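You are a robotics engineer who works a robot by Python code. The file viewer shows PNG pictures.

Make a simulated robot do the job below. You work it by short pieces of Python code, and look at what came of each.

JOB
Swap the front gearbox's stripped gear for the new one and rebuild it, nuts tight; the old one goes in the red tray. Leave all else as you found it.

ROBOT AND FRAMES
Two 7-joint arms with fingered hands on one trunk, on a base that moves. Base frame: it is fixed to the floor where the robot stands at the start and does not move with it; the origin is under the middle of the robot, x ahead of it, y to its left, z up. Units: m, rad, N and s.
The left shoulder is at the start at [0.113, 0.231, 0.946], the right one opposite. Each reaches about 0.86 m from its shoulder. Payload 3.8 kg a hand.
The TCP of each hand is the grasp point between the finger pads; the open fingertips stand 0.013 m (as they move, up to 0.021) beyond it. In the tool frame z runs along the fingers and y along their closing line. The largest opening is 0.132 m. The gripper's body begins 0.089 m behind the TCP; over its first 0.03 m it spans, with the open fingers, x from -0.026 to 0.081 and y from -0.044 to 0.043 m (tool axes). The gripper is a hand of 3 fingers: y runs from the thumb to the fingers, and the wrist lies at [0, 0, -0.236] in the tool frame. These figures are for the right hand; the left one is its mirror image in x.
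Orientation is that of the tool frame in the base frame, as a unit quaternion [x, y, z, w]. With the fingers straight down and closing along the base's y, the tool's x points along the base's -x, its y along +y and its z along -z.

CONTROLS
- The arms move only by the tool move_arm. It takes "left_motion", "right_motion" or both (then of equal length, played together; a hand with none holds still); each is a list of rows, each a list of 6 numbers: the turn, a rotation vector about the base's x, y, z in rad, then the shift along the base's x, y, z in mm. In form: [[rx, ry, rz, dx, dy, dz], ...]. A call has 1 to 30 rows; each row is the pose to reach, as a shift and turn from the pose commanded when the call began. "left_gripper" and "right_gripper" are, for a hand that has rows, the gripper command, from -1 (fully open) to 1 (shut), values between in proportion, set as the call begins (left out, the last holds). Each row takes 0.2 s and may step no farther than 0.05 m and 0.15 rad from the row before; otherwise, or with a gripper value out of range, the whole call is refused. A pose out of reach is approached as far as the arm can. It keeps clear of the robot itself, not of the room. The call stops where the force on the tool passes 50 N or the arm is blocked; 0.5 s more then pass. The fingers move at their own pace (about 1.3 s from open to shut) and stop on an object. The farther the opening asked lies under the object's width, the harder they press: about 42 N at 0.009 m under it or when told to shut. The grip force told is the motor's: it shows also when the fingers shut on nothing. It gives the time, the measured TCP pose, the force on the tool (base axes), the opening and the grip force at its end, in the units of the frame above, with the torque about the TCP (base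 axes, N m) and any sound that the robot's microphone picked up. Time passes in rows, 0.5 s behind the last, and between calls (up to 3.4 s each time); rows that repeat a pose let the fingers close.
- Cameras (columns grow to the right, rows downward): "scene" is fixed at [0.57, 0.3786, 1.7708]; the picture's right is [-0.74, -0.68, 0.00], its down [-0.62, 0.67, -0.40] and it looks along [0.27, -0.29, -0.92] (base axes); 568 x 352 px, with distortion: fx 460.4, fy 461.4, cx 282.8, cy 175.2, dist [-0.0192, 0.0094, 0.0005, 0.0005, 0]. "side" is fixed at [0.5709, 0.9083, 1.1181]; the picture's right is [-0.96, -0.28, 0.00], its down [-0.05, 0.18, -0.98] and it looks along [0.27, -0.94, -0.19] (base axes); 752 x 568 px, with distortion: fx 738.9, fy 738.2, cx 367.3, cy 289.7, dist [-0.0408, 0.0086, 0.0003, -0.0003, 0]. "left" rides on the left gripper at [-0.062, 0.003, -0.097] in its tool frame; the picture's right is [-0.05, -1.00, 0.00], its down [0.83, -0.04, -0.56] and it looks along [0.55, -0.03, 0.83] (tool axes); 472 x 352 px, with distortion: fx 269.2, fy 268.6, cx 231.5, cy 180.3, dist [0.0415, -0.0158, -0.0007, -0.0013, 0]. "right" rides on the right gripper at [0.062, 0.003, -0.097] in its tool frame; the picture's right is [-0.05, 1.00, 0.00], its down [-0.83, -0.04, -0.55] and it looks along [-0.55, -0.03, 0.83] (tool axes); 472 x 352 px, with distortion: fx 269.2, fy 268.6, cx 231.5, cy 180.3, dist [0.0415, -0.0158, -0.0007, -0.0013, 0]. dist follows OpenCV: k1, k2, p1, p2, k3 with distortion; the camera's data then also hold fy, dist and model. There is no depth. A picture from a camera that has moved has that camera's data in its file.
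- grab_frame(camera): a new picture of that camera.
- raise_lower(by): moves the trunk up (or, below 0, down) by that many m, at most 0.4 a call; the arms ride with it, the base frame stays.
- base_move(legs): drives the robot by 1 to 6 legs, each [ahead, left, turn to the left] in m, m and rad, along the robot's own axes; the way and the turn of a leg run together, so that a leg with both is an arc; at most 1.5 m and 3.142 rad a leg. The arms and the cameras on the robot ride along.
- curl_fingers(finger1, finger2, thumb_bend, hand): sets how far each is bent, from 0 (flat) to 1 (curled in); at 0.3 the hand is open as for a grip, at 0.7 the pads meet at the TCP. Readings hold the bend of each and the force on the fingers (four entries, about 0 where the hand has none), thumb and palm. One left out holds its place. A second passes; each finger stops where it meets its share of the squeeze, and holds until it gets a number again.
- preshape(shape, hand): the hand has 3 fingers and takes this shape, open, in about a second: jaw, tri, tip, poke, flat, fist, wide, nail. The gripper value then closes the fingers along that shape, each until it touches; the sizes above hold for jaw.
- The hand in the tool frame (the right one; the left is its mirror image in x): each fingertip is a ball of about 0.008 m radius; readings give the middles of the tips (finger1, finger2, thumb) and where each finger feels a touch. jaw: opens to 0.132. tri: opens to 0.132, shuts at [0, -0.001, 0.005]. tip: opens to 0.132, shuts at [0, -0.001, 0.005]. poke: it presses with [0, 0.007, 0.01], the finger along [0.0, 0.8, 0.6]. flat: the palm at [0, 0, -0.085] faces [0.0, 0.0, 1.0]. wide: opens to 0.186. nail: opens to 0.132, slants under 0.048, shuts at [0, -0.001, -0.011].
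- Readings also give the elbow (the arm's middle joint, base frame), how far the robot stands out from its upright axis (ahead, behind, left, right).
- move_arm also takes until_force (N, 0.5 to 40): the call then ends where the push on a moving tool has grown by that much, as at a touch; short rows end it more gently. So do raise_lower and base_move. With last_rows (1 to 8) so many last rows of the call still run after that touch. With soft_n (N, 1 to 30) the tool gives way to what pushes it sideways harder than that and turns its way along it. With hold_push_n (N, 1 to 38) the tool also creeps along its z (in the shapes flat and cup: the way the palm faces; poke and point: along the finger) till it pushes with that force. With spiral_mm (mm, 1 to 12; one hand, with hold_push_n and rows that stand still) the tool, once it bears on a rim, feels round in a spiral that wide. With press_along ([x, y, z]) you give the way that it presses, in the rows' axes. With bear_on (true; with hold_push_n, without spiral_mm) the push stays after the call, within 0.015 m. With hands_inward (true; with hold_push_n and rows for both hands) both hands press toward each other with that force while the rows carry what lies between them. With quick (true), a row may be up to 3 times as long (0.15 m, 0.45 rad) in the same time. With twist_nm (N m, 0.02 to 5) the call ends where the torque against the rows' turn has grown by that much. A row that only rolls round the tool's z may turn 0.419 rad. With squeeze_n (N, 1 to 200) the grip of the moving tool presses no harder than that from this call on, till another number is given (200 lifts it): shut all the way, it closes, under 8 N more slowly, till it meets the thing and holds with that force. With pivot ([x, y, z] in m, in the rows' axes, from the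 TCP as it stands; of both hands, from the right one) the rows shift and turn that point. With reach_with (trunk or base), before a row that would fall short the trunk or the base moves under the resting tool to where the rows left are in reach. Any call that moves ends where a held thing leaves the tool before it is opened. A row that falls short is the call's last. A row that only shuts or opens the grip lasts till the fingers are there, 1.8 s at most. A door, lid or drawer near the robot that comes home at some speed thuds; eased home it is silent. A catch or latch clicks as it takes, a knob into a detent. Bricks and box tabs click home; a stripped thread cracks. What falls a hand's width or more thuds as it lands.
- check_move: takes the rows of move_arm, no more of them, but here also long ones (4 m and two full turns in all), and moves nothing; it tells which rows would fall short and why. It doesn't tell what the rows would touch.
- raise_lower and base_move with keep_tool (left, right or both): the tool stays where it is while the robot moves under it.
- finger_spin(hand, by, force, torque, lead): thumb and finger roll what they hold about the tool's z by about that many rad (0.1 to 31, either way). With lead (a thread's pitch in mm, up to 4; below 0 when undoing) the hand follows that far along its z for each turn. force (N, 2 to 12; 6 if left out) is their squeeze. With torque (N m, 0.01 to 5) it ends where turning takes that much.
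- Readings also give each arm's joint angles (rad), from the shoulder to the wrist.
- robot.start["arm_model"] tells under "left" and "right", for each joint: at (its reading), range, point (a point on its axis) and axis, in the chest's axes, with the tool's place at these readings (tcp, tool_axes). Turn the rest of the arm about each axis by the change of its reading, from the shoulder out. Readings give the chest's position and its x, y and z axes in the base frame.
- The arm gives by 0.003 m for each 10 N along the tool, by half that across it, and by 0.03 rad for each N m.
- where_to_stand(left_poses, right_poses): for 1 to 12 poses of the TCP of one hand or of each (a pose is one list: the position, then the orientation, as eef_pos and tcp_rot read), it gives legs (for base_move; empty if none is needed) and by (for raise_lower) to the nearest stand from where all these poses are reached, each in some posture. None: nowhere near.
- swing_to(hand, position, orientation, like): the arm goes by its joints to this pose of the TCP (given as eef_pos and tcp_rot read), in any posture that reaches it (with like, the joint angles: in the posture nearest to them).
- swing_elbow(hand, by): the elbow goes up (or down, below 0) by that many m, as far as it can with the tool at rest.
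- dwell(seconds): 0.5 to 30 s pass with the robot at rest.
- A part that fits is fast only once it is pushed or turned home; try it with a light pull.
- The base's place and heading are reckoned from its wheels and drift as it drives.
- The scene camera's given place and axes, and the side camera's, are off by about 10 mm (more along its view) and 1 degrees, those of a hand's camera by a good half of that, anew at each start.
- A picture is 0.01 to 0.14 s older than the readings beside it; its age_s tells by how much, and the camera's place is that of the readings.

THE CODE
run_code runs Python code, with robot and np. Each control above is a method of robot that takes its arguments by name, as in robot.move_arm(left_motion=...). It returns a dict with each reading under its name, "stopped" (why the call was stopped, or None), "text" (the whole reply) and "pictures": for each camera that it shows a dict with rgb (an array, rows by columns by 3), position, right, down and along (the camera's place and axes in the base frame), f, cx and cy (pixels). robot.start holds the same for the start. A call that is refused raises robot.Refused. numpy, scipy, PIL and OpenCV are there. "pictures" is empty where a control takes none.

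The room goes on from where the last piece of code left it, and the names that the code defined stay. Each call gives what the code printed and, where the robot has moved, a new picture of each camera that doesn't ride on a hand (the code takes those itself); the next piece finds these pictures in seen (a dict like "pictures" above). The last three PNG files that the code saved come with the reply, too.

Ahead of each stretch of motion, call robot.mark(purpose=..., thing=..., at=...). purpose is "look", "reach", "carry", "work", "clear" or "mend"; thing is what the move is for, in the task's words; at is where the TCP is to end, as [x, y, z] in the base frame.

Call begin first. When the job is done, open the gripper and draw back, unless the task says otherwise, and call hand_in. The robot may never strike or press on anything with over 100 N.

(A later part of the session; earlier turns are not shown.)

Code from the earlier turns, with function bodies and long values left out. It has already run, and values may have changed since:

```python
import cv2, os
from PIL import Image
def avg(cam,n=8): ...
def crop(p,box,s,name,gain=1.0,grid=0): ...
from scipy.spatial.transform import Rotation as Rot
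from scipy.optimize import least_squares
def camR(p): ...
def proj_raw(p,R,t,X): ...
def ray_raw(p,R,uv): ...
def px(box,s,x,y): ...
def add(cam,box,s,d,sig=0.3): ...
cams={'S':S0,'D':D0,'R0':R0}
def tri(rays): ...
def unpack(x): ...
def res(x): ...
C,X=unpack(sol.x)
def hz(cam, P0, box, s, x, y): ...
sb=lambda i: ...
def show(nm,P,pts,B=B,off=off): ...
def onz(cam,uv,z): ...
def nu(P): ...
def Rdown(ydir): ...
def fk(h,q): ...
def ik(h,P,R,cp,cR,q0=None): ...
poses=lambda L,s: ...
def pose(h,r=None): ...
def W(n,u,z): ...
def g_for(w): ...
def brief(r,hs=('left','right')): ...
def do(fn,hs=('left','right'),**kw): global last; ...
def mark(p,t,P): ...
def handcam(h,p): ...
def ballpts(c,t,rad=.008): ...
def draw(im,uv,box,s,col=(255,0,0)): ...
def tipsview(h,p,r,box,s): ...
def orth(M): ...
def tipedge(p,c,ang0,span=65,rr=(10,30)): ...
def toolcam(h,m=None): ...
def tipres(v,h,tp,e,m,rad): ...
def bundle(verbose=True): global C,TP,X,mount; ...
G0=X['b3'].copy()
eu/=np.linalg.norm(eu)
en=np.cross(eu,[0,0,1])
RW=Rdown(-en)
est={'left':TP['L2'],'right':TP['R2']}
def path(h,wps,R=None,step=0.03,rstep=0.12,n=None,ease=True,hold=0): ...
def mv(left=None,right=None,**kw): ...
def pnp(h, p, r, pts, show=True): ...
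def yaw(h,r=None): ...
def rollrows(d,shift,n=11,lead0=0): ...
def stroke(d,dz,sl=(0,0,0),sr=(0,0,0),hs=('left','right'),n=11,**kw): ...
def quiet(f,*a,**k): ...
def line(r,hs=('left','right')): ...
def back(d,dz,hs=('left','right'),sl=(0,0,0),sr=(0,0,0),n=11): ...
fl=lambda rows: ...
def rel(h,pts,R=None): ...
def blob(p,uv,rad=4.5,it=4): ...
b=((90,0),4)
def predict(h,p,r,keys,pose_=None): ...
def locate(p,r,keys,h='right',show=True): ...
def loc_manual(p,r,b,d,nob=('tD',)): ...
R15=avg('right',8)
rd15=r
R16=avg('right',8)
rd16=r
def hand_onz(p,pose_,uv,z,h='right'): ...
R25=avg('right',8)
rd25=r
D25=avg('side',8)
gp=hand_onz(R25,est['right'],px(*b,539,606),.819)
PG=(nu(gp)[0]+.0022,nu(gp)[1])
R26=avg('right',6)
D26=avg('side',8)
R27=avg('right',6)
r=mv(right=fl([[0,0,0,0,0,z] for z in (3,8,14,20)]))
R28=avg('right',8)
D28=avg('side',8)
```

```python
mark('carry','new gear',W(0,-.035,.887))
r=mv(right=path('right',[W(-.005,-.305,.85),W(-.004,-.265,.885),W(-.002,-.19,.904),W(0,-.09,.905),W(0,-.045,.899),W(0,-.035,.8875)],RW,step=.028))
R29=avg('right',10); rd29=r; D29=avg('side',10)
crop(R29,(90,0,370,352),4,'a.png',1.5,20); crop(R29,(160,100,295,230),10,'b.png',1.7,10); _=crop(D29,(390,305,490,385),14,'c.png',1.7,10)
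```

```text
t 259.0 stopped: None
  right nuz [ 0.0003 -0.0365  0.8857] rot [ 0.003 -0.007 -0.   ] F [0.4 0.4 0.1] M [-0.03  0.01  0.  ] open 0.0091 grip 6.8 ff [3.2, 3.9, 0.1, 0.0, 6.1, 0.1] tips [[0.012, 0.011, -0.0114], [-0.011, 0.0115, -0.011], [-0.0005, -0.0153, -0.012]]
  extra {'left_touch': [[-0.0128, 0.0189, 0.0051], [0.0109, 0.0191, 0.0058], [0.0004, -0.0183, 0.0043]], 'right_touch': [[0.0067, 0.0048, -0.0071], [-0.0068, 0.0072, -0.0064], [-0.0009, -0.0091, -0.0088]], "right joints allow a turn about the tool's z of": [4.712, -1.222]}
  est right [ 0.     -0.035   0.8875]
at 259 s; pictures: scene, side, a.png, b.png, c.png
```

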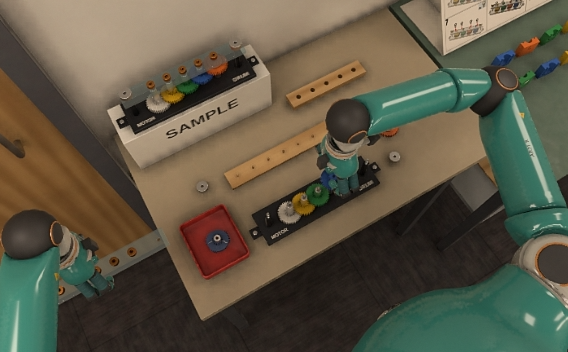

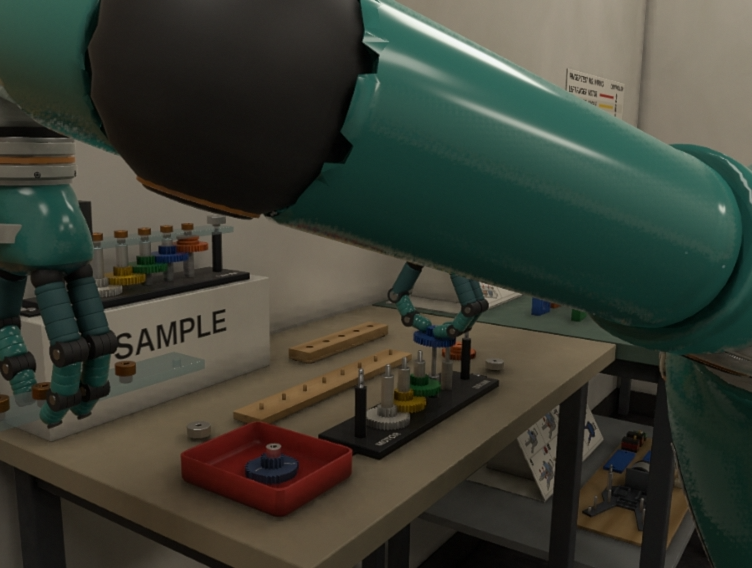

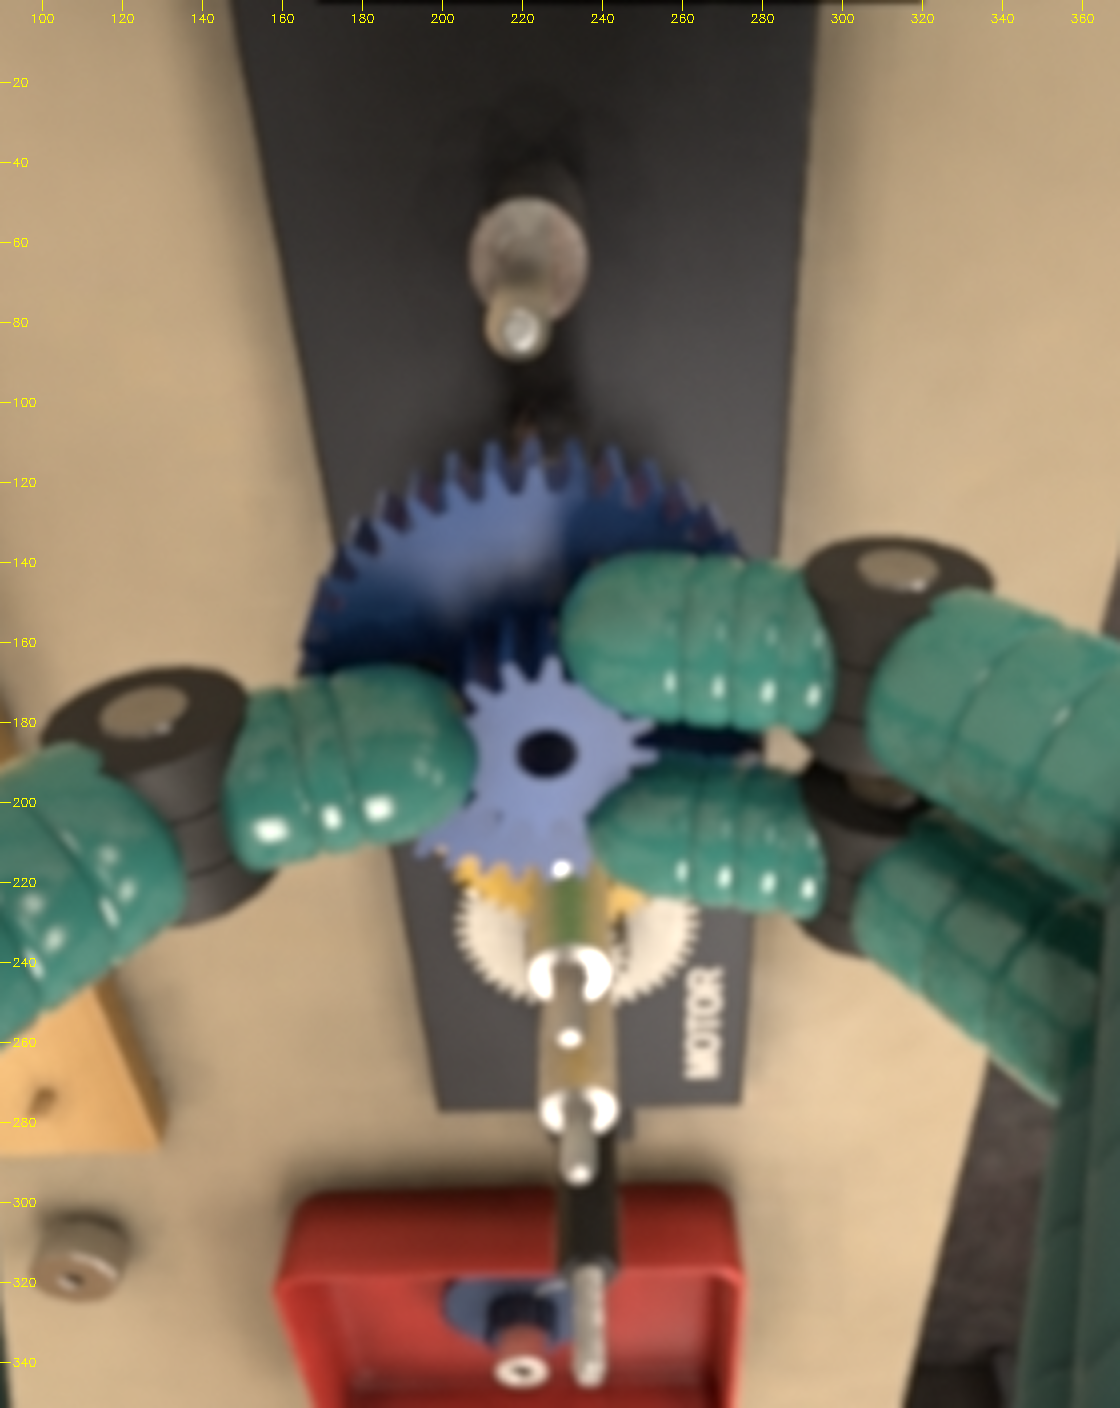

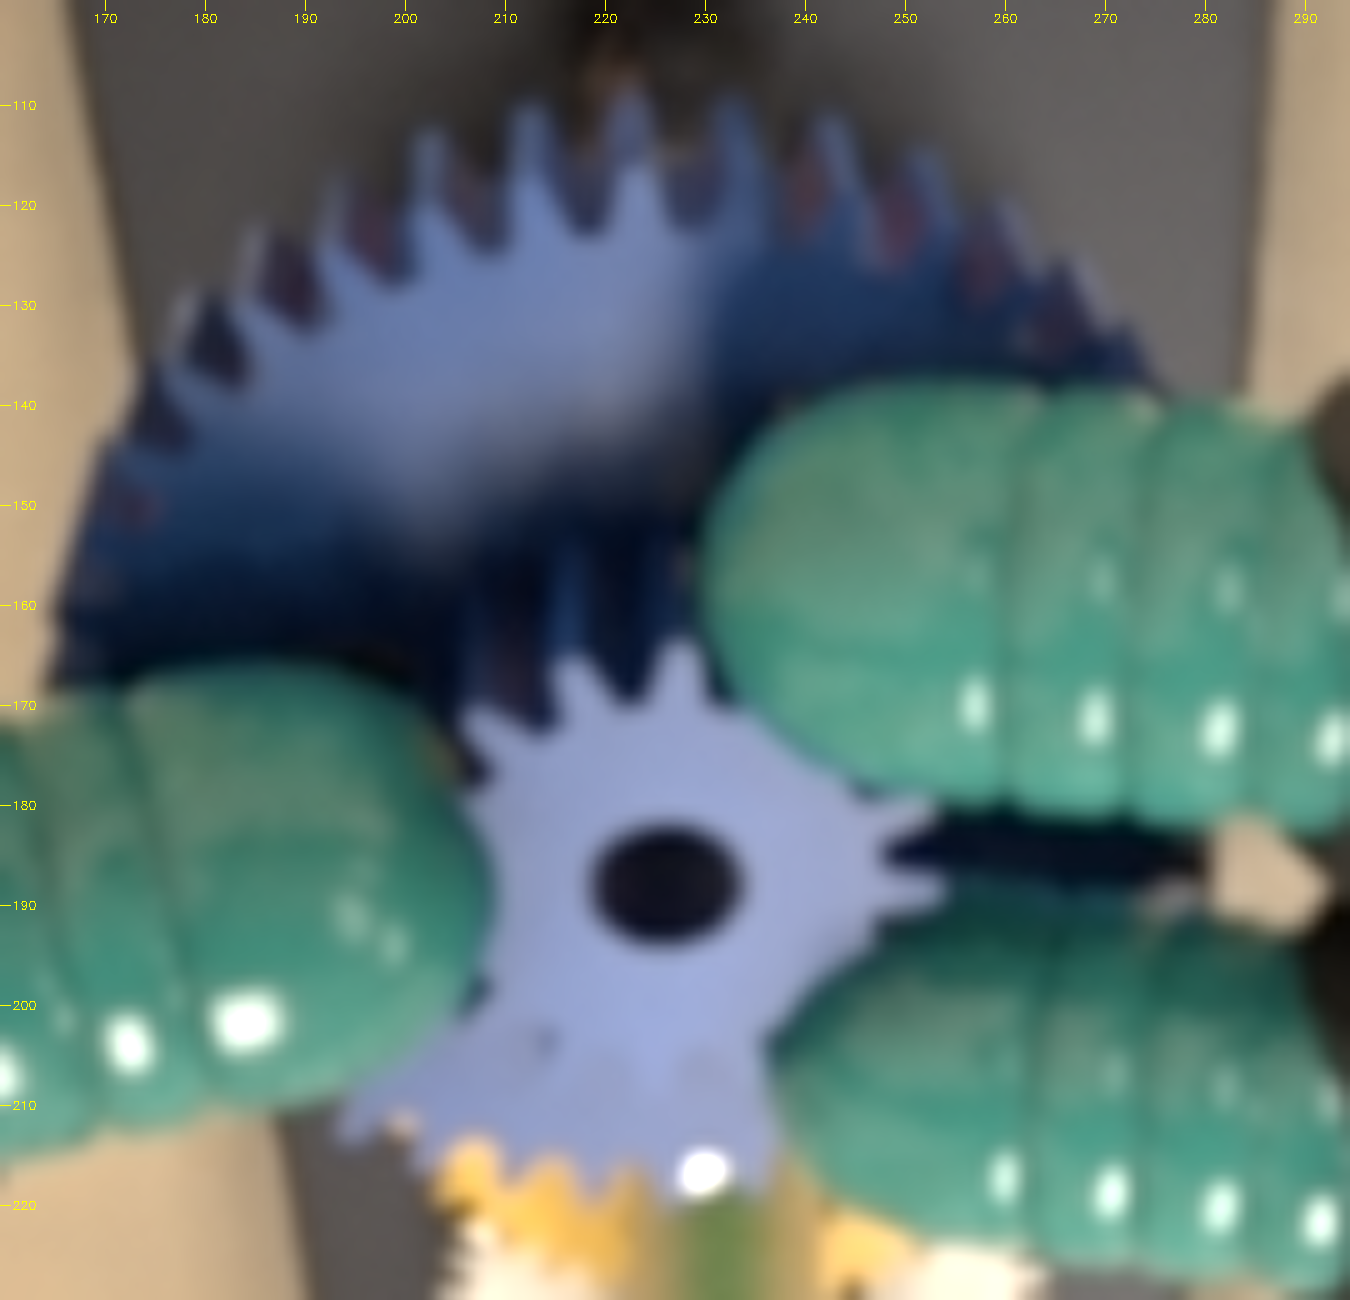

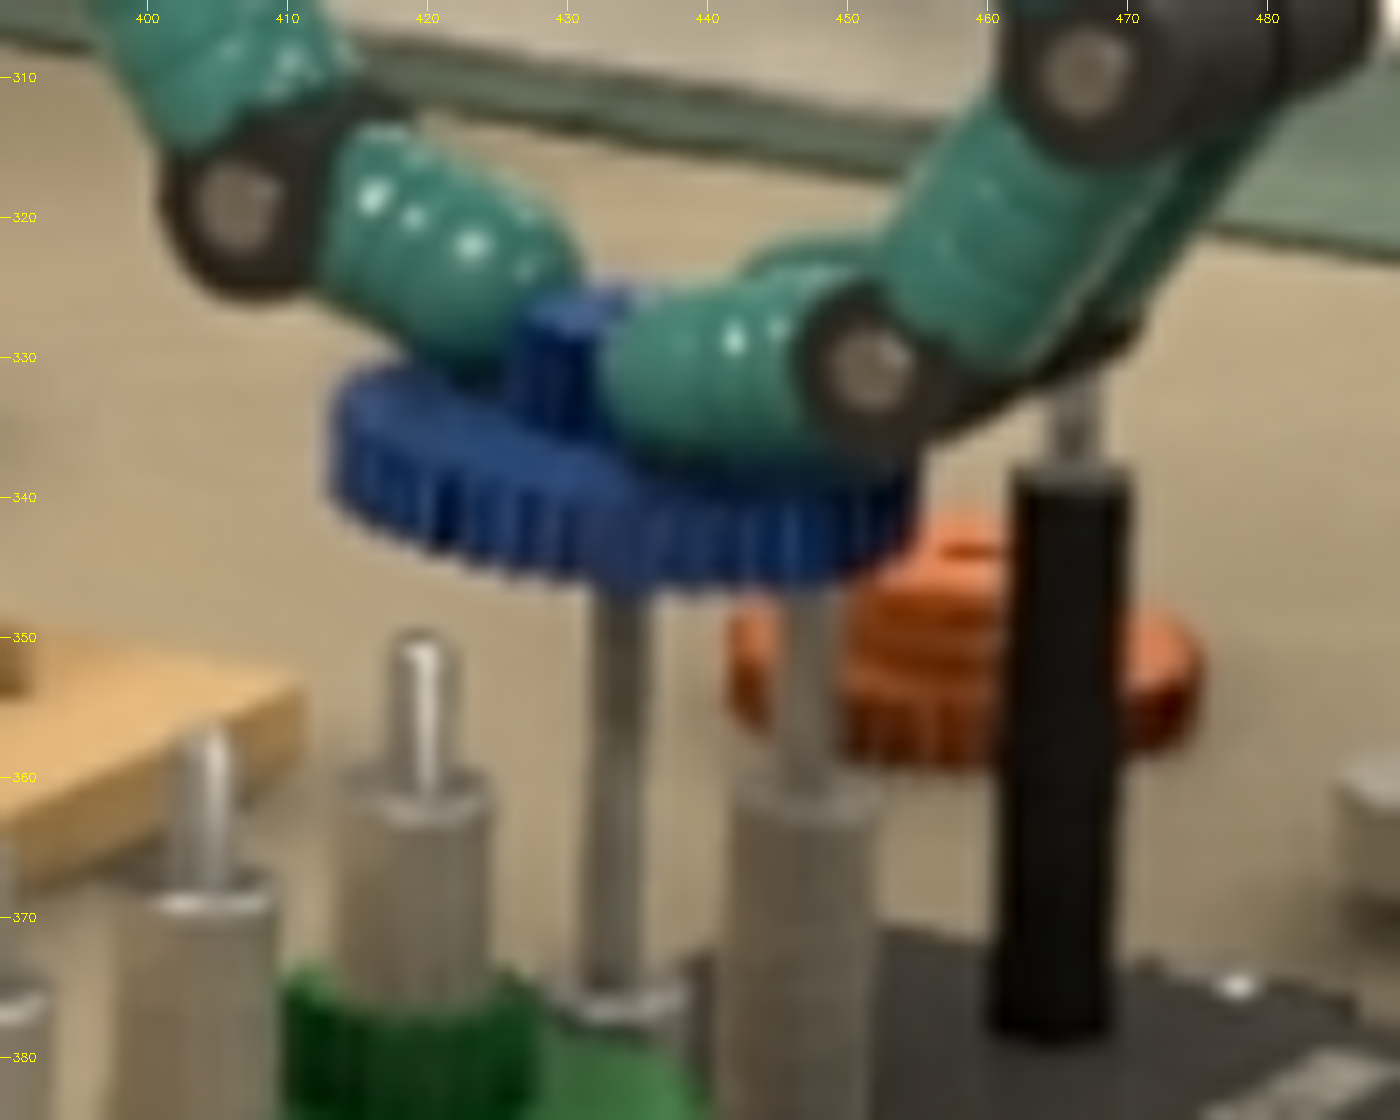

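```python
est['right']=loc_manual(R29,rd29,b,dict(t5=(520,330),t3=(562,869),t2=(570,1038),t1=(579,1173)),nob=('t5',))
NUZ=np.array([en,eu,[0,0,1.]])
def gearpts(x,rad,z,ang):
    R=NUZ.T@Rot.from_rotvec([x[3],x[4],0]).as_matrix(); ang=np.atleast_1d(ang)
    return W(*x[:3])+np.c_[rad*np.cos(ang),rad*np.sin(ang),np.full(len(ang),z)]@R.T
def fitgear(p,pose_,bx,bot,top,bore,pin,x0,side=None,RW_=.02625,hz_=(0.008,0.018)):
    P,R=pose_; Rc,tc=toolcam('right'); Rk,tk=R@Rc,P+R@tc
    cv=lambda L:np.array([px(*bx,*q) for q in L]).reshape(-1,2)
    bot,top,pin,bo=cv(bot),cv(top),cv(pin),cv([bore])
    def near(pts,uv):
        if len(uv)==0: return np.zeros(0)
        q=proj_raw(p,Rk,tk,pts); j=np.argmin(np.linalg.norm(uv[:,None]-q[None],axis=2),1); return (q[j]-uv).ravel()
    A=np.arange(40)*2*np.pi/40; B_=np.arange(16)*2*np.pi/16; fine=np.linspace(0,2*np.pi,720)
    def f(x):
        r=[near(gearpts(x,RW_+x[7],0,A+x[5]),bot)/.4,near(gearpts(x,RW_+x[7],hz_[0],A+x[5]),top)/.5,near(gearpts(x,0,hz_[1],[0.]),bo)/.12,near(gearpts(x,.01125+x[7],hz_[1],B_+x[6]),pin)/.4,[x[7]/.0002],x[3:5]/.1]
        if side is not None:
            for zz,L in side:
                q=proj_raw(cams['D'],*C['D'],gearpts(x,RW_-.0004,zz,fine)); u=np.array(L)
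                r.append(np.min(np.linalg.norm(u[:,None]-q[None],axis=2),1)/.3)
        return np.concatenate(r)
    best=None
    for a in np.linspace(0,2*np.pi/40,4,endpoint=False):
        for c in np.linspace(0,2*np.pi/16,3,endpoint=False):
            s=least_squares(f,np.r_[x0,0,0,a,c,0],x_scale=[.001]*3+[.02]*4+[.001])
            if best is None or s.cost<best.cost: best=s
    sd=np.sqrt(np.diag(np.linalg.pinv(best.jac.T@best.jac)))
    print('gear bottom centre',best.x[:3],'tilt n,u',best.x[3:5],'phase',best.x[5:],'cost',round(best.cost,1),len(best.fun),'sd',sd[:5]); return best.x
bx=((160,100),10); sb_=((390,305),14)
bot=[(187,292),(255,228),(338,172),(430,127),(529,100),(629,88),(732,90),(831,112),(926,147),(1008,198)]
top=[(638,165),(531,178),(428,205),(330,245),(350,1140),(425,1172),(595,1200),(760,1195)]
pin=[(681,638),(573,655),(468,708),(937,808),(945,888)]
xg=fitgear(R29,est['right'],bx,bot,top,(666,886),pin,[0,-.036,.881])
side=[(0,[px(*sb_,*q) for q in [(328,475),(400,533),(500,568),(640,592),(760,588),(860,570),(920,520)]]),(.008,[px(*sb_,*q) for q in [(331,400),(375,367),(440,470),(540,495)]])]
xg2=fitgear(R29,est['right'],bx,bot,top,(666,886),pin,[0,-.036,.881],side)
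def sideover(D,x,box=(390,305,490,385),s=14):
    im=crop(D,box,s,None,1.7,10)
    for rad,z in ((.026,0),(.026,.008),(.011,.018)): draw(im,proj_raw(cams['D'],*C['D'],gearpts(x,rad,z,np.linspace(0,6.283,70))),box,s,(255,255,0))
    return im
Image.fromarray(sideover(D29,xg)).save('a.png')
```

```text
right pnp [-0.0003 -0.035   0.8861] [ 0.0044 -0.0063 -0.0011] res px [ 0.2  0.1 -0.5 -0.5  0.2  0.1  0.1  0.3]
gear bottom centre [ 0.0002 -0.0344  0.8811] tilt n,u [ 0.0007 -0.0558] phase [0.1293 0.2737 0.0001] cost 10.2 51 sd [0.0001 0.0002 0.0004 0.0048 0.0046]
gear bottom centre [ 0.0001 -0.0347  0.8815] tilt n,u [ 0.0038 -0.051 ] phase [ 0.1317  0.2746 -0.    ] cost 20.9 62 sd [0.0001 0.0001 0.0001 0.0037 0.0041]
at 259 s; pictures: a.png
```

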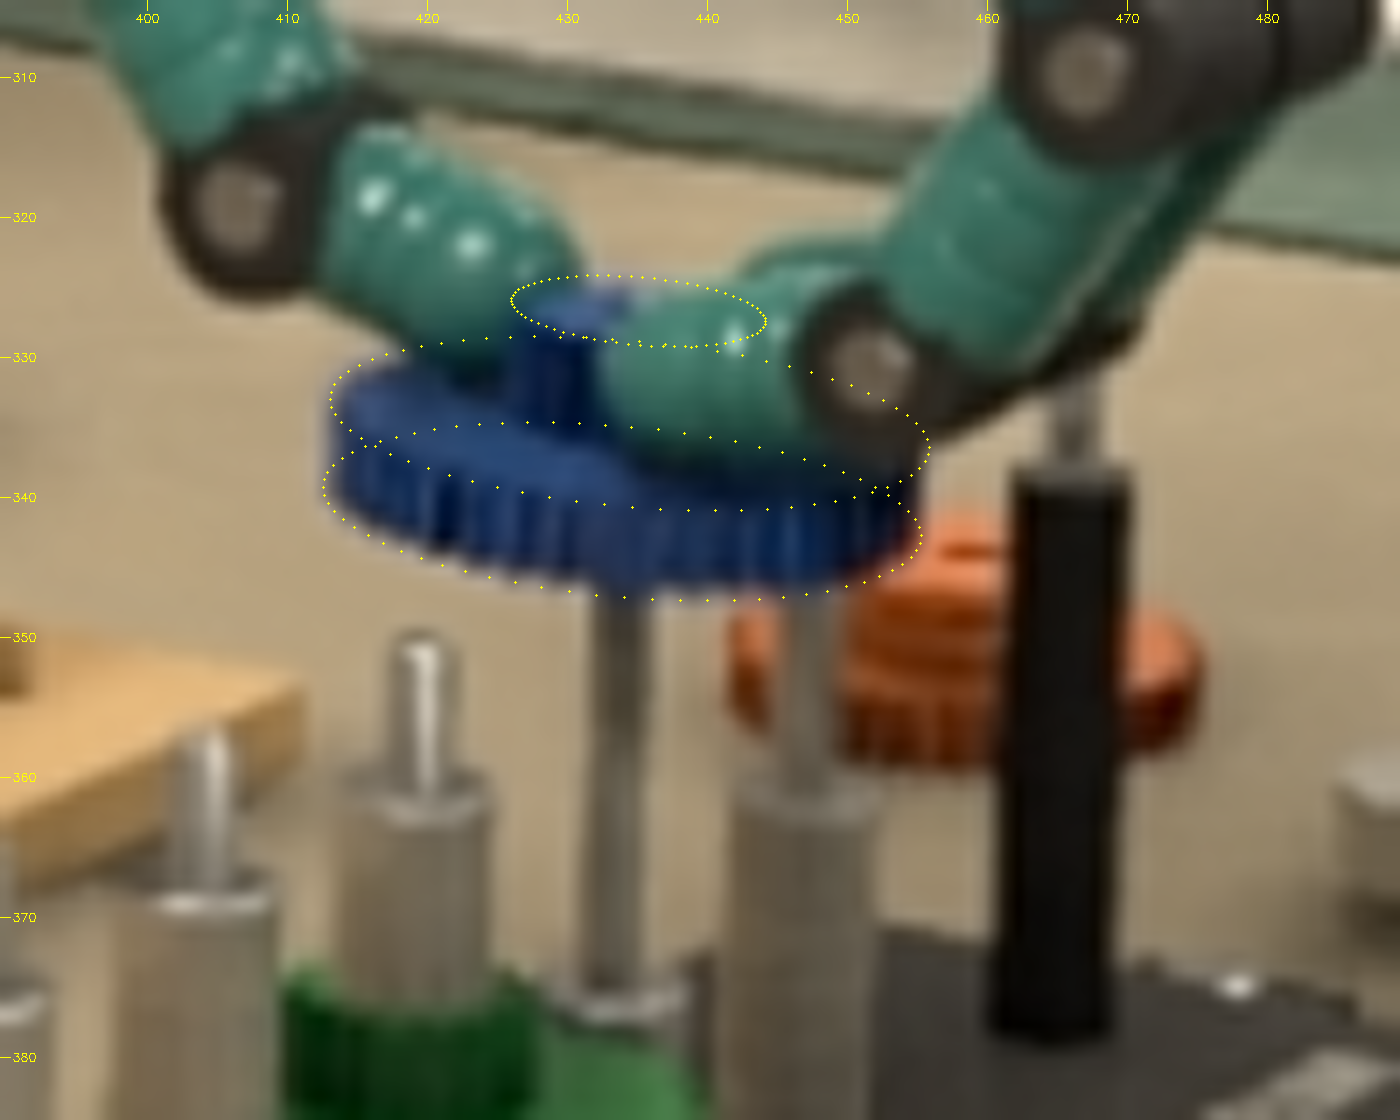

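```python
p16=quiet(loc_manual,R16,rd16,b,dict(t5=(523,455),t4=(552,833),t3=(570,1084),t2=(583,1263)),nob=('t5',))
def topview(p,pose_,c,z,half=.016,res=.00005,h='right',gain=1.8):
    n=int(2*half/res); a=(np.arange(n)-n/2+.5)*res
    N,U=np.meshgrid(a,-a); Pw=(G0*[1,1,0])[None]+(c[0]+N.ravel())[:,None]*en+(c[1]+U.ravel())[:,None]*eu+[0,0,z]
    P,R=pose_; Rc,tc=toolcam(h); q=proj_raw(p,R@Rc,P+R@tc,Pw).astype(np.float32)
    im=cv2.remap(p['f32'].astype(np.float32),q[:,0].reshape(n,n),q[:,1].reshape(n,n),cv2.INTER_CUBIC)
    im=np.clip(im*gain,0,255).astype(np.uint8); cv2.line(im,(0,n//2),(n,n//2),(255,0,0),1); cv2.line(im,(n//2,0),(n//2,n),(255,0,0),1)
    return im
p15=quiet(loc_manual,R15,rd15,b,dict(t5=(510,303),t4=(532,620),t3=(549,845),t2=(561,1020),t1=(572,1157)),nob=('t5',))
ims=[topview(R16,p16,(0,0),.846),topview(R15,p15,(0,0),.846)]
for im in ims: cv2.circle(im,(320,320),225,(255,255,0),1)
Image.fromarray(np.hstack(ims)).save('a.png')
```

```text
at 259 s; pictures: a.png
```

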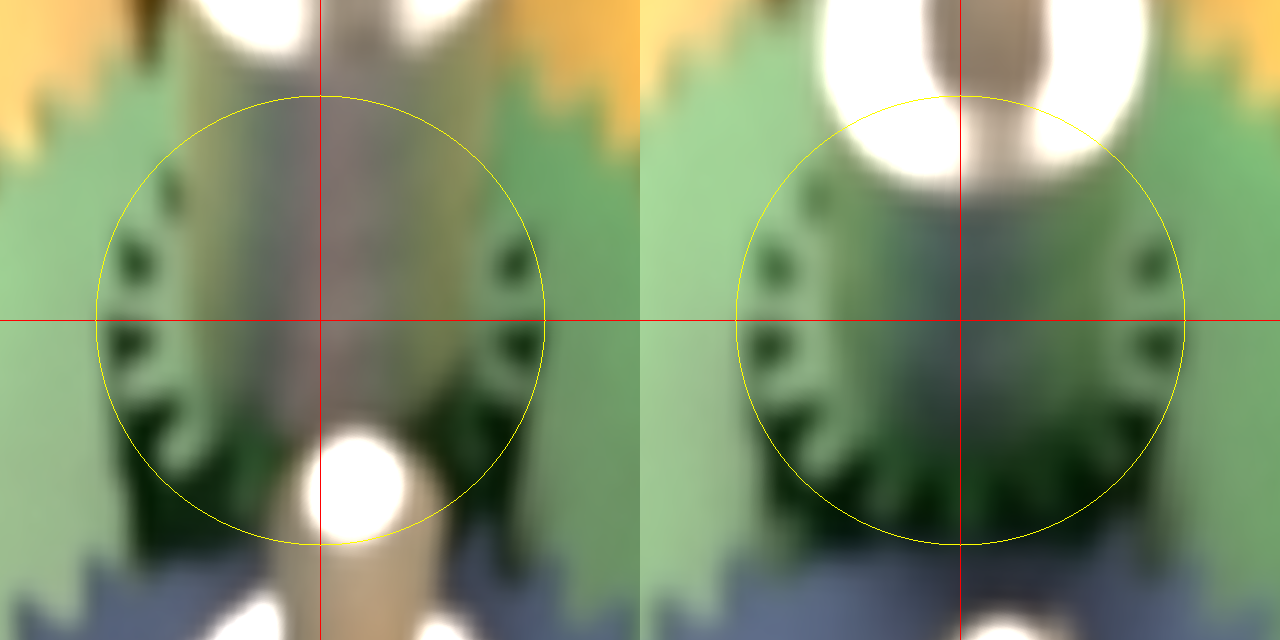

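```python
def align(h,x,target,dyaw=0.,level=True):
    # TCP pose that puts the held part's bottom centre x at target, levelled
    P,R=est[h]; c=W(*x[:3]); rv=NUZ.T@np.array([-x[3]*level,-x[4]*level,0]); dR=Rot.from_rotvec([0,0,dyaw]).as_matrix()@Rot.from_rotvec(rv).as_matrix()
    return target+dR@(P-c),dR@R
Pn,Rn=align('right',xg2,W(0,-.035,.8795),-0.0525); print(nu(Pn))
inhand=est['right'][1].T@(W(*xg2[:3])-est['right'][0]); print(inhand)
mark('carry','new gear',Pn)
r=mv(right=path('right',[Pn],Rn,n=3))
R30=avg('right',10); rd30=r; D30=avg('side',10)
crop(R30,(90,0,370,352),4,'a.png',1.5,20); crop(R30,(160,100,295,230),10,'b.png',1.7,10)
Image.fromarray(sideover(D30,np.array([0,-.035,.8795,0,0]))).save('c.png')
```

```text
[-0.0002 -0.0353  0.8842]
[-0.0003 -0.0004  0.0046]
t 259.8 stopped: None
  right nuz [ 0.0006 -0.0368  0.8855] rot [-0.002  0.048 -0.056] F [ 0.9 -0.1 -0.6] M [ 0.02  0.02 -0.04] open 0.0091 grip 7.0 ff [3.1, 3.8, 0.0, 0.1, 6.2, 0.0] tips [[0.012, 0.011, -0.0114], [-0.011, 0.0115, -0.011], [-0.0005, -0.0153, -0.012]]
  extra {'left_touch': [[-0.0123, 0.0196, 0.0047], [0.0109, 0.0186, 0.0063], [0.0003, -0.0187, 0.0032]], 'right_touch': [[0.0069, 0.0046, -0.0077], [-0.0061, 0.0071, -0.0071], [-0.0007, -0.0084, -0.0094]], "right joints allow a turn about the tool's z of": [4.712, -1.396]}
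  est right [-0.0002 -0.0353  0.8842]
at 260 s; pictures: scene, side, a.png, b.png, c.png
```

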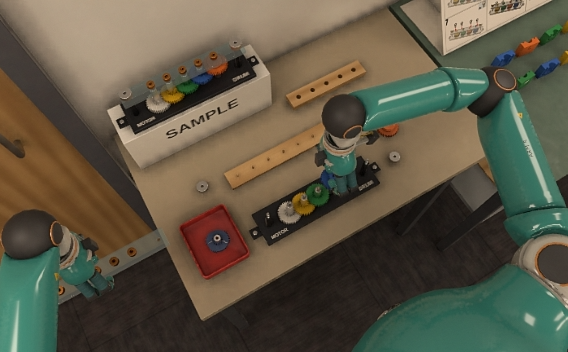

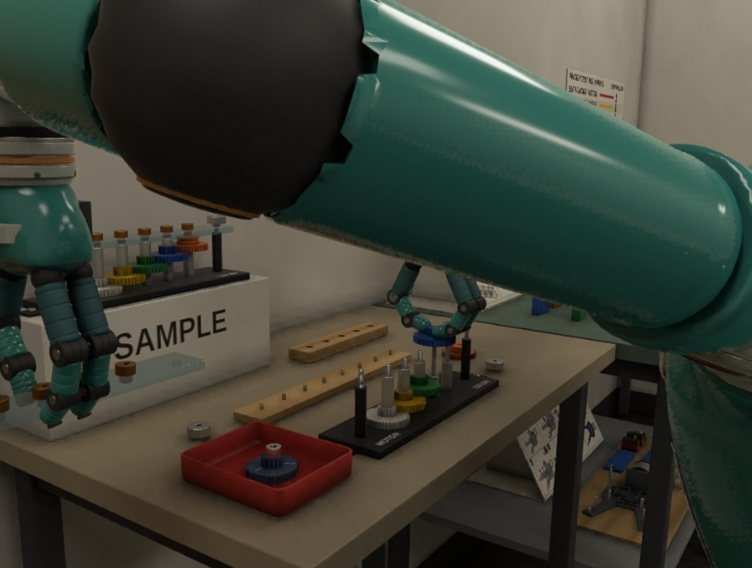

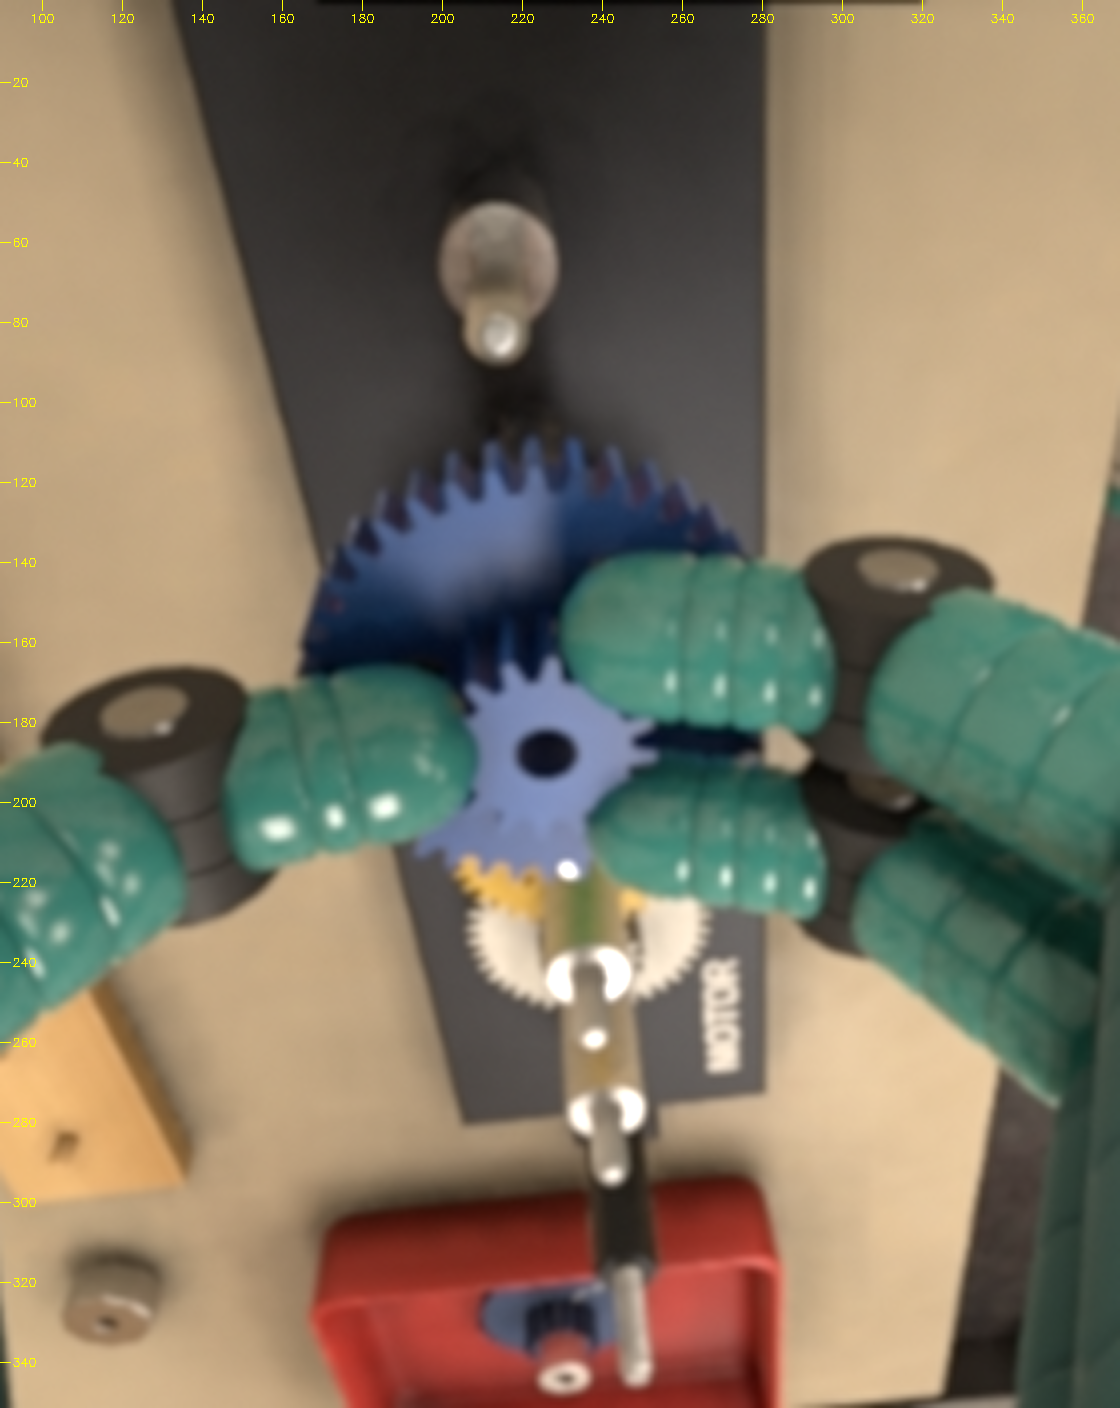

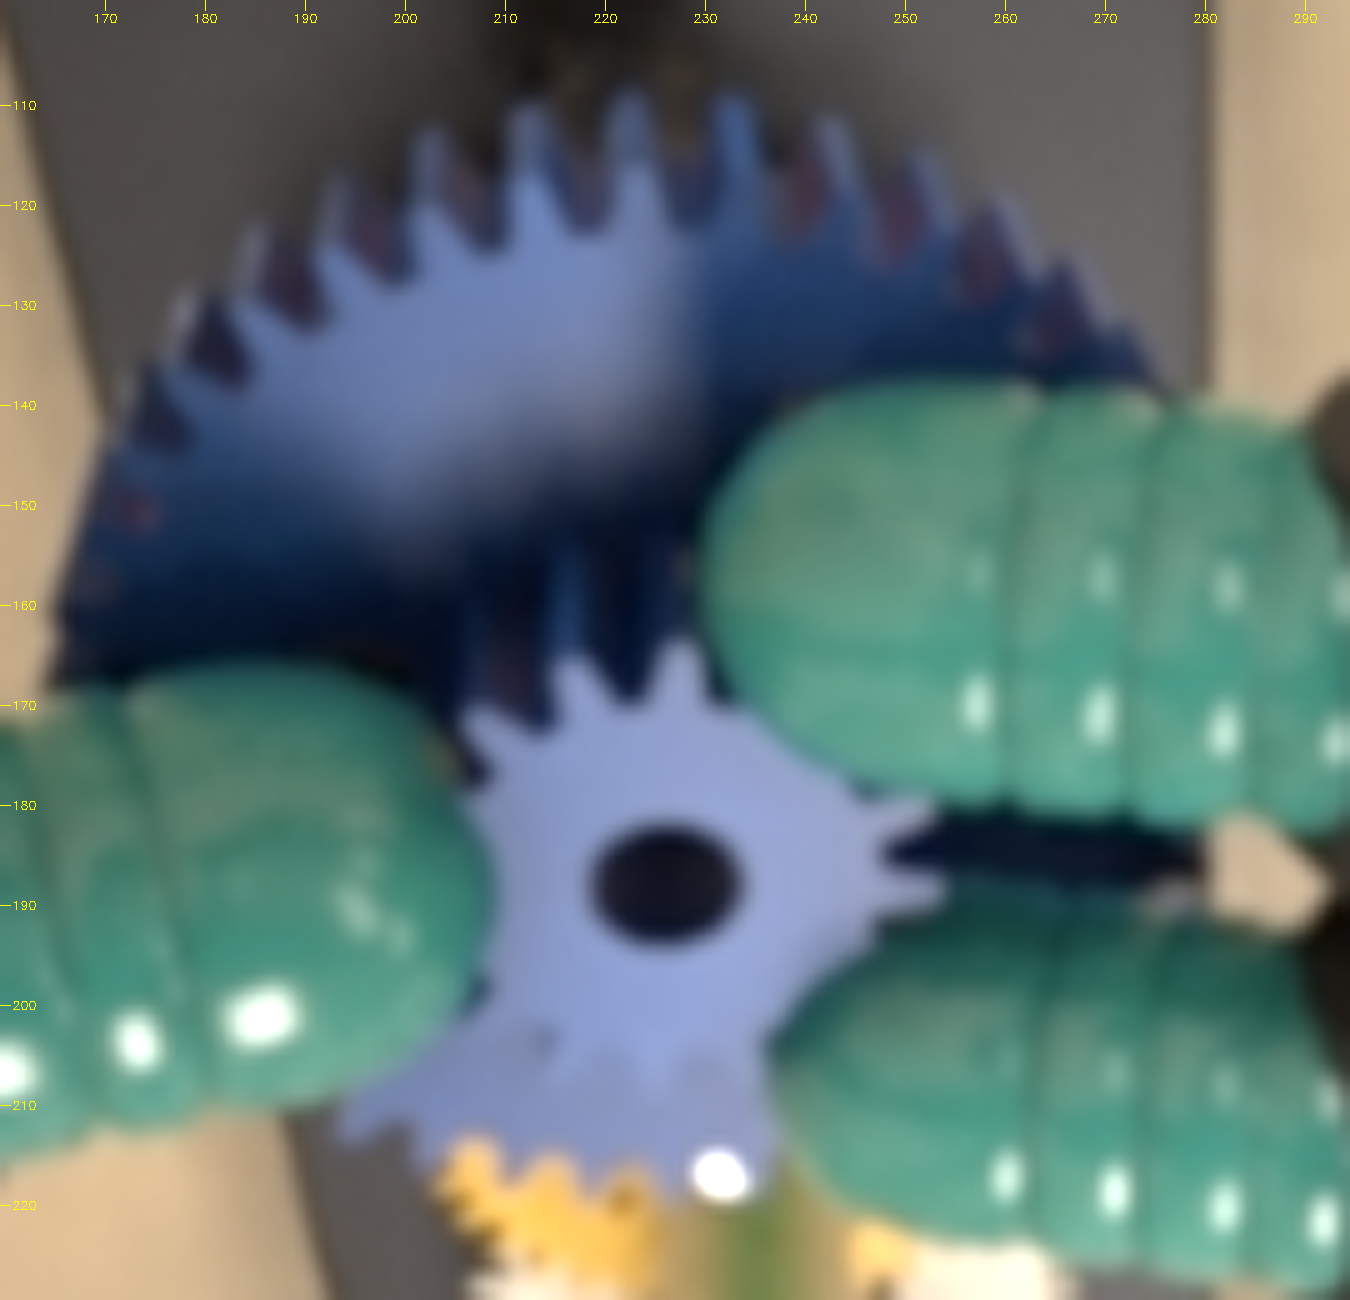

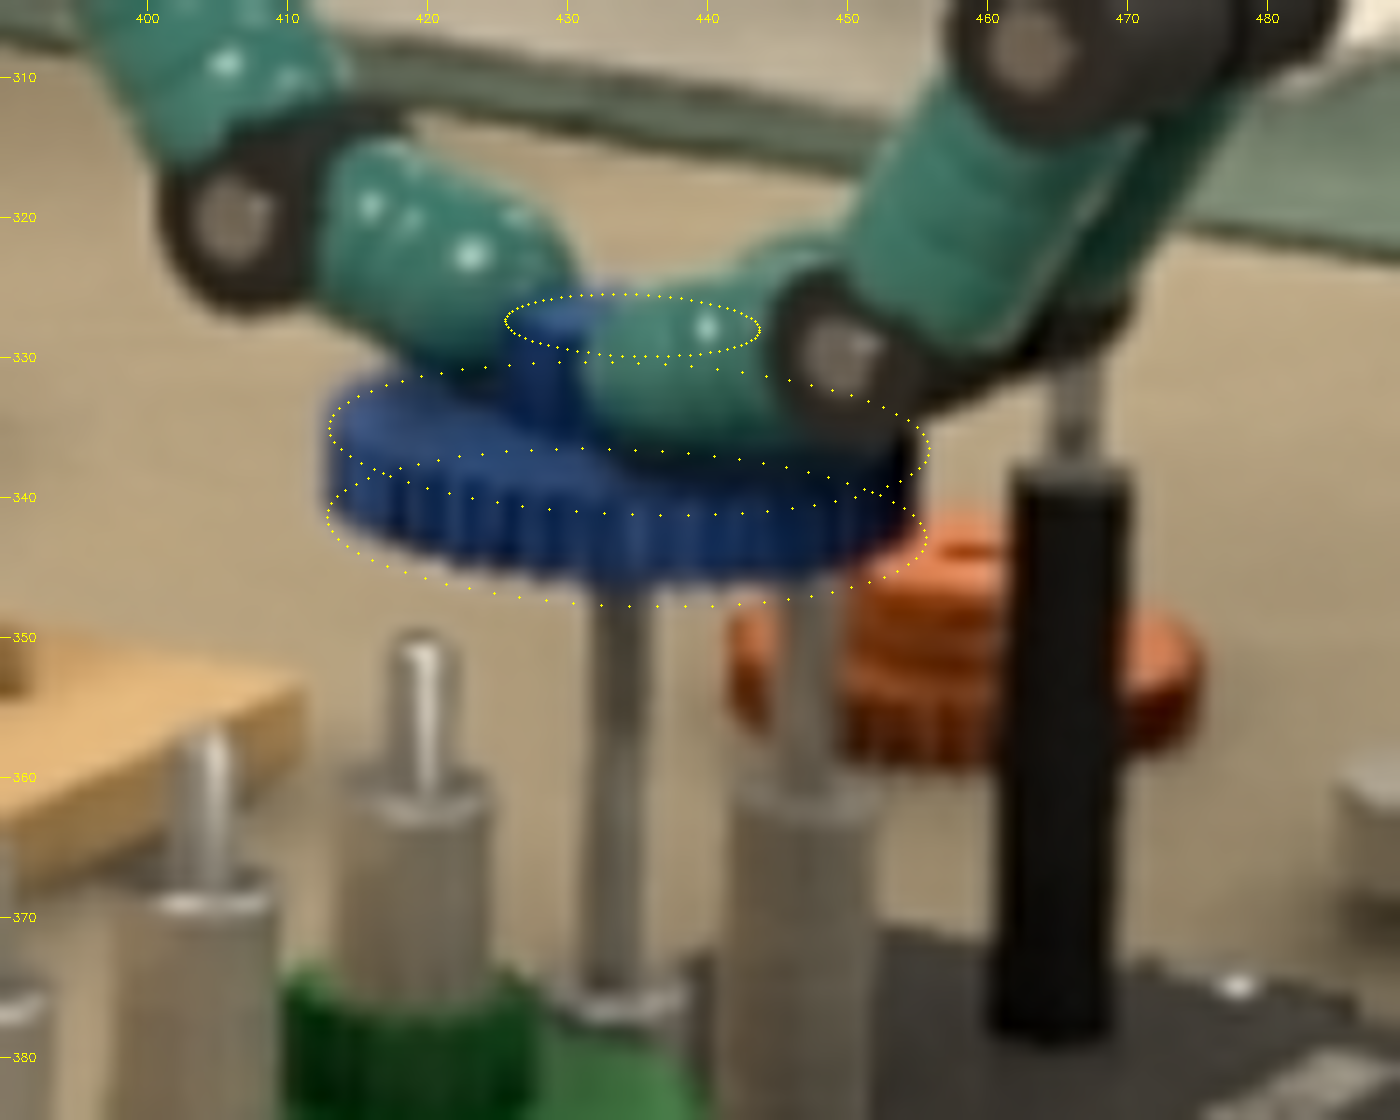

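```python
est['right']=loc_manual(R30,rd30,b,dict(t5=(499,335),t3=(568,869),t2=(594,1038),t1=(612,1174)),nob=('t5',))
c=est['right'][0]+est['right'][1]@inhand; print(nu(c))
d=(W(0,-.035,c[2])-c)*1000; print(d)
mark('work','new gear',W(0,-.035,.8425))
r=mv(right=fl([[0,0,0,d[0],d[1],-z] for z in (1,2.5,4,5.5,7,9,12,15,18,21,24,27,30)]),until_force=3.0)
R31=avg('right',8); rd31=r; D31=avg('side',8)
crop(R31,(90,0,370,352),4,'a.png',1.5,20); _=crop(D31,(390,320,490,400),14,'c.png',1.7,10)
```

```text
right pnp [-0.0002 -0.0353  0.8862] [ 0.0011  0.0476 -0.0562] res px [-0.3  0.2  0.7 -0.5 -0.2  0.1 -0.1  0.3]
[-0.0001 -0.035   0.8815]
[ 0.0656 -0.0306  0.    ]
t 261.4 stopped: stopped in row 6 (right hand): the force on the tool changed by as much as was asked; the commanded pose now lies on the row's line, as far along as the tool got
  right nuz [ 0.001  -0.0348  0.8809] rot [-0.002  0.048 -0.056] F [-0.2 -1.  -0.2] M [0. 0. 0.] open 0.0078 grip 6.9 ff [4.6, 3.8, 0.1, 0.0, 6.2, 0.0] tips [[0.0117, 0.0097, -0.0112], [-0.011, 0.0115, -0.011], [-0.0003, -0.015, -0.0114]]
  extra {'left_touch': [[-0.0123, 0.0193, 0.0053], [0.011, 0.0188, 0.0061], [0.0006, -0.0188, 0.0042]], 'right_touch': [[0.0068, 0.0051, -0.0046], [-0.0076, 0.0073, -0.006], [0.0, -0.0094, -0.01]], "right joints allow a turn about the tool's z of": [4.712, -1.396], 'stopped in row 6 (right hand)': "the force on the tool changed by as much as was asked; the commanded pose now lies on the row's line, as far along as the tool got"}
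  est from reading
  est right [ 0.001  -0.0348  0.8809]
at 261 s; pictures: scene, side, a.png, c.png
```

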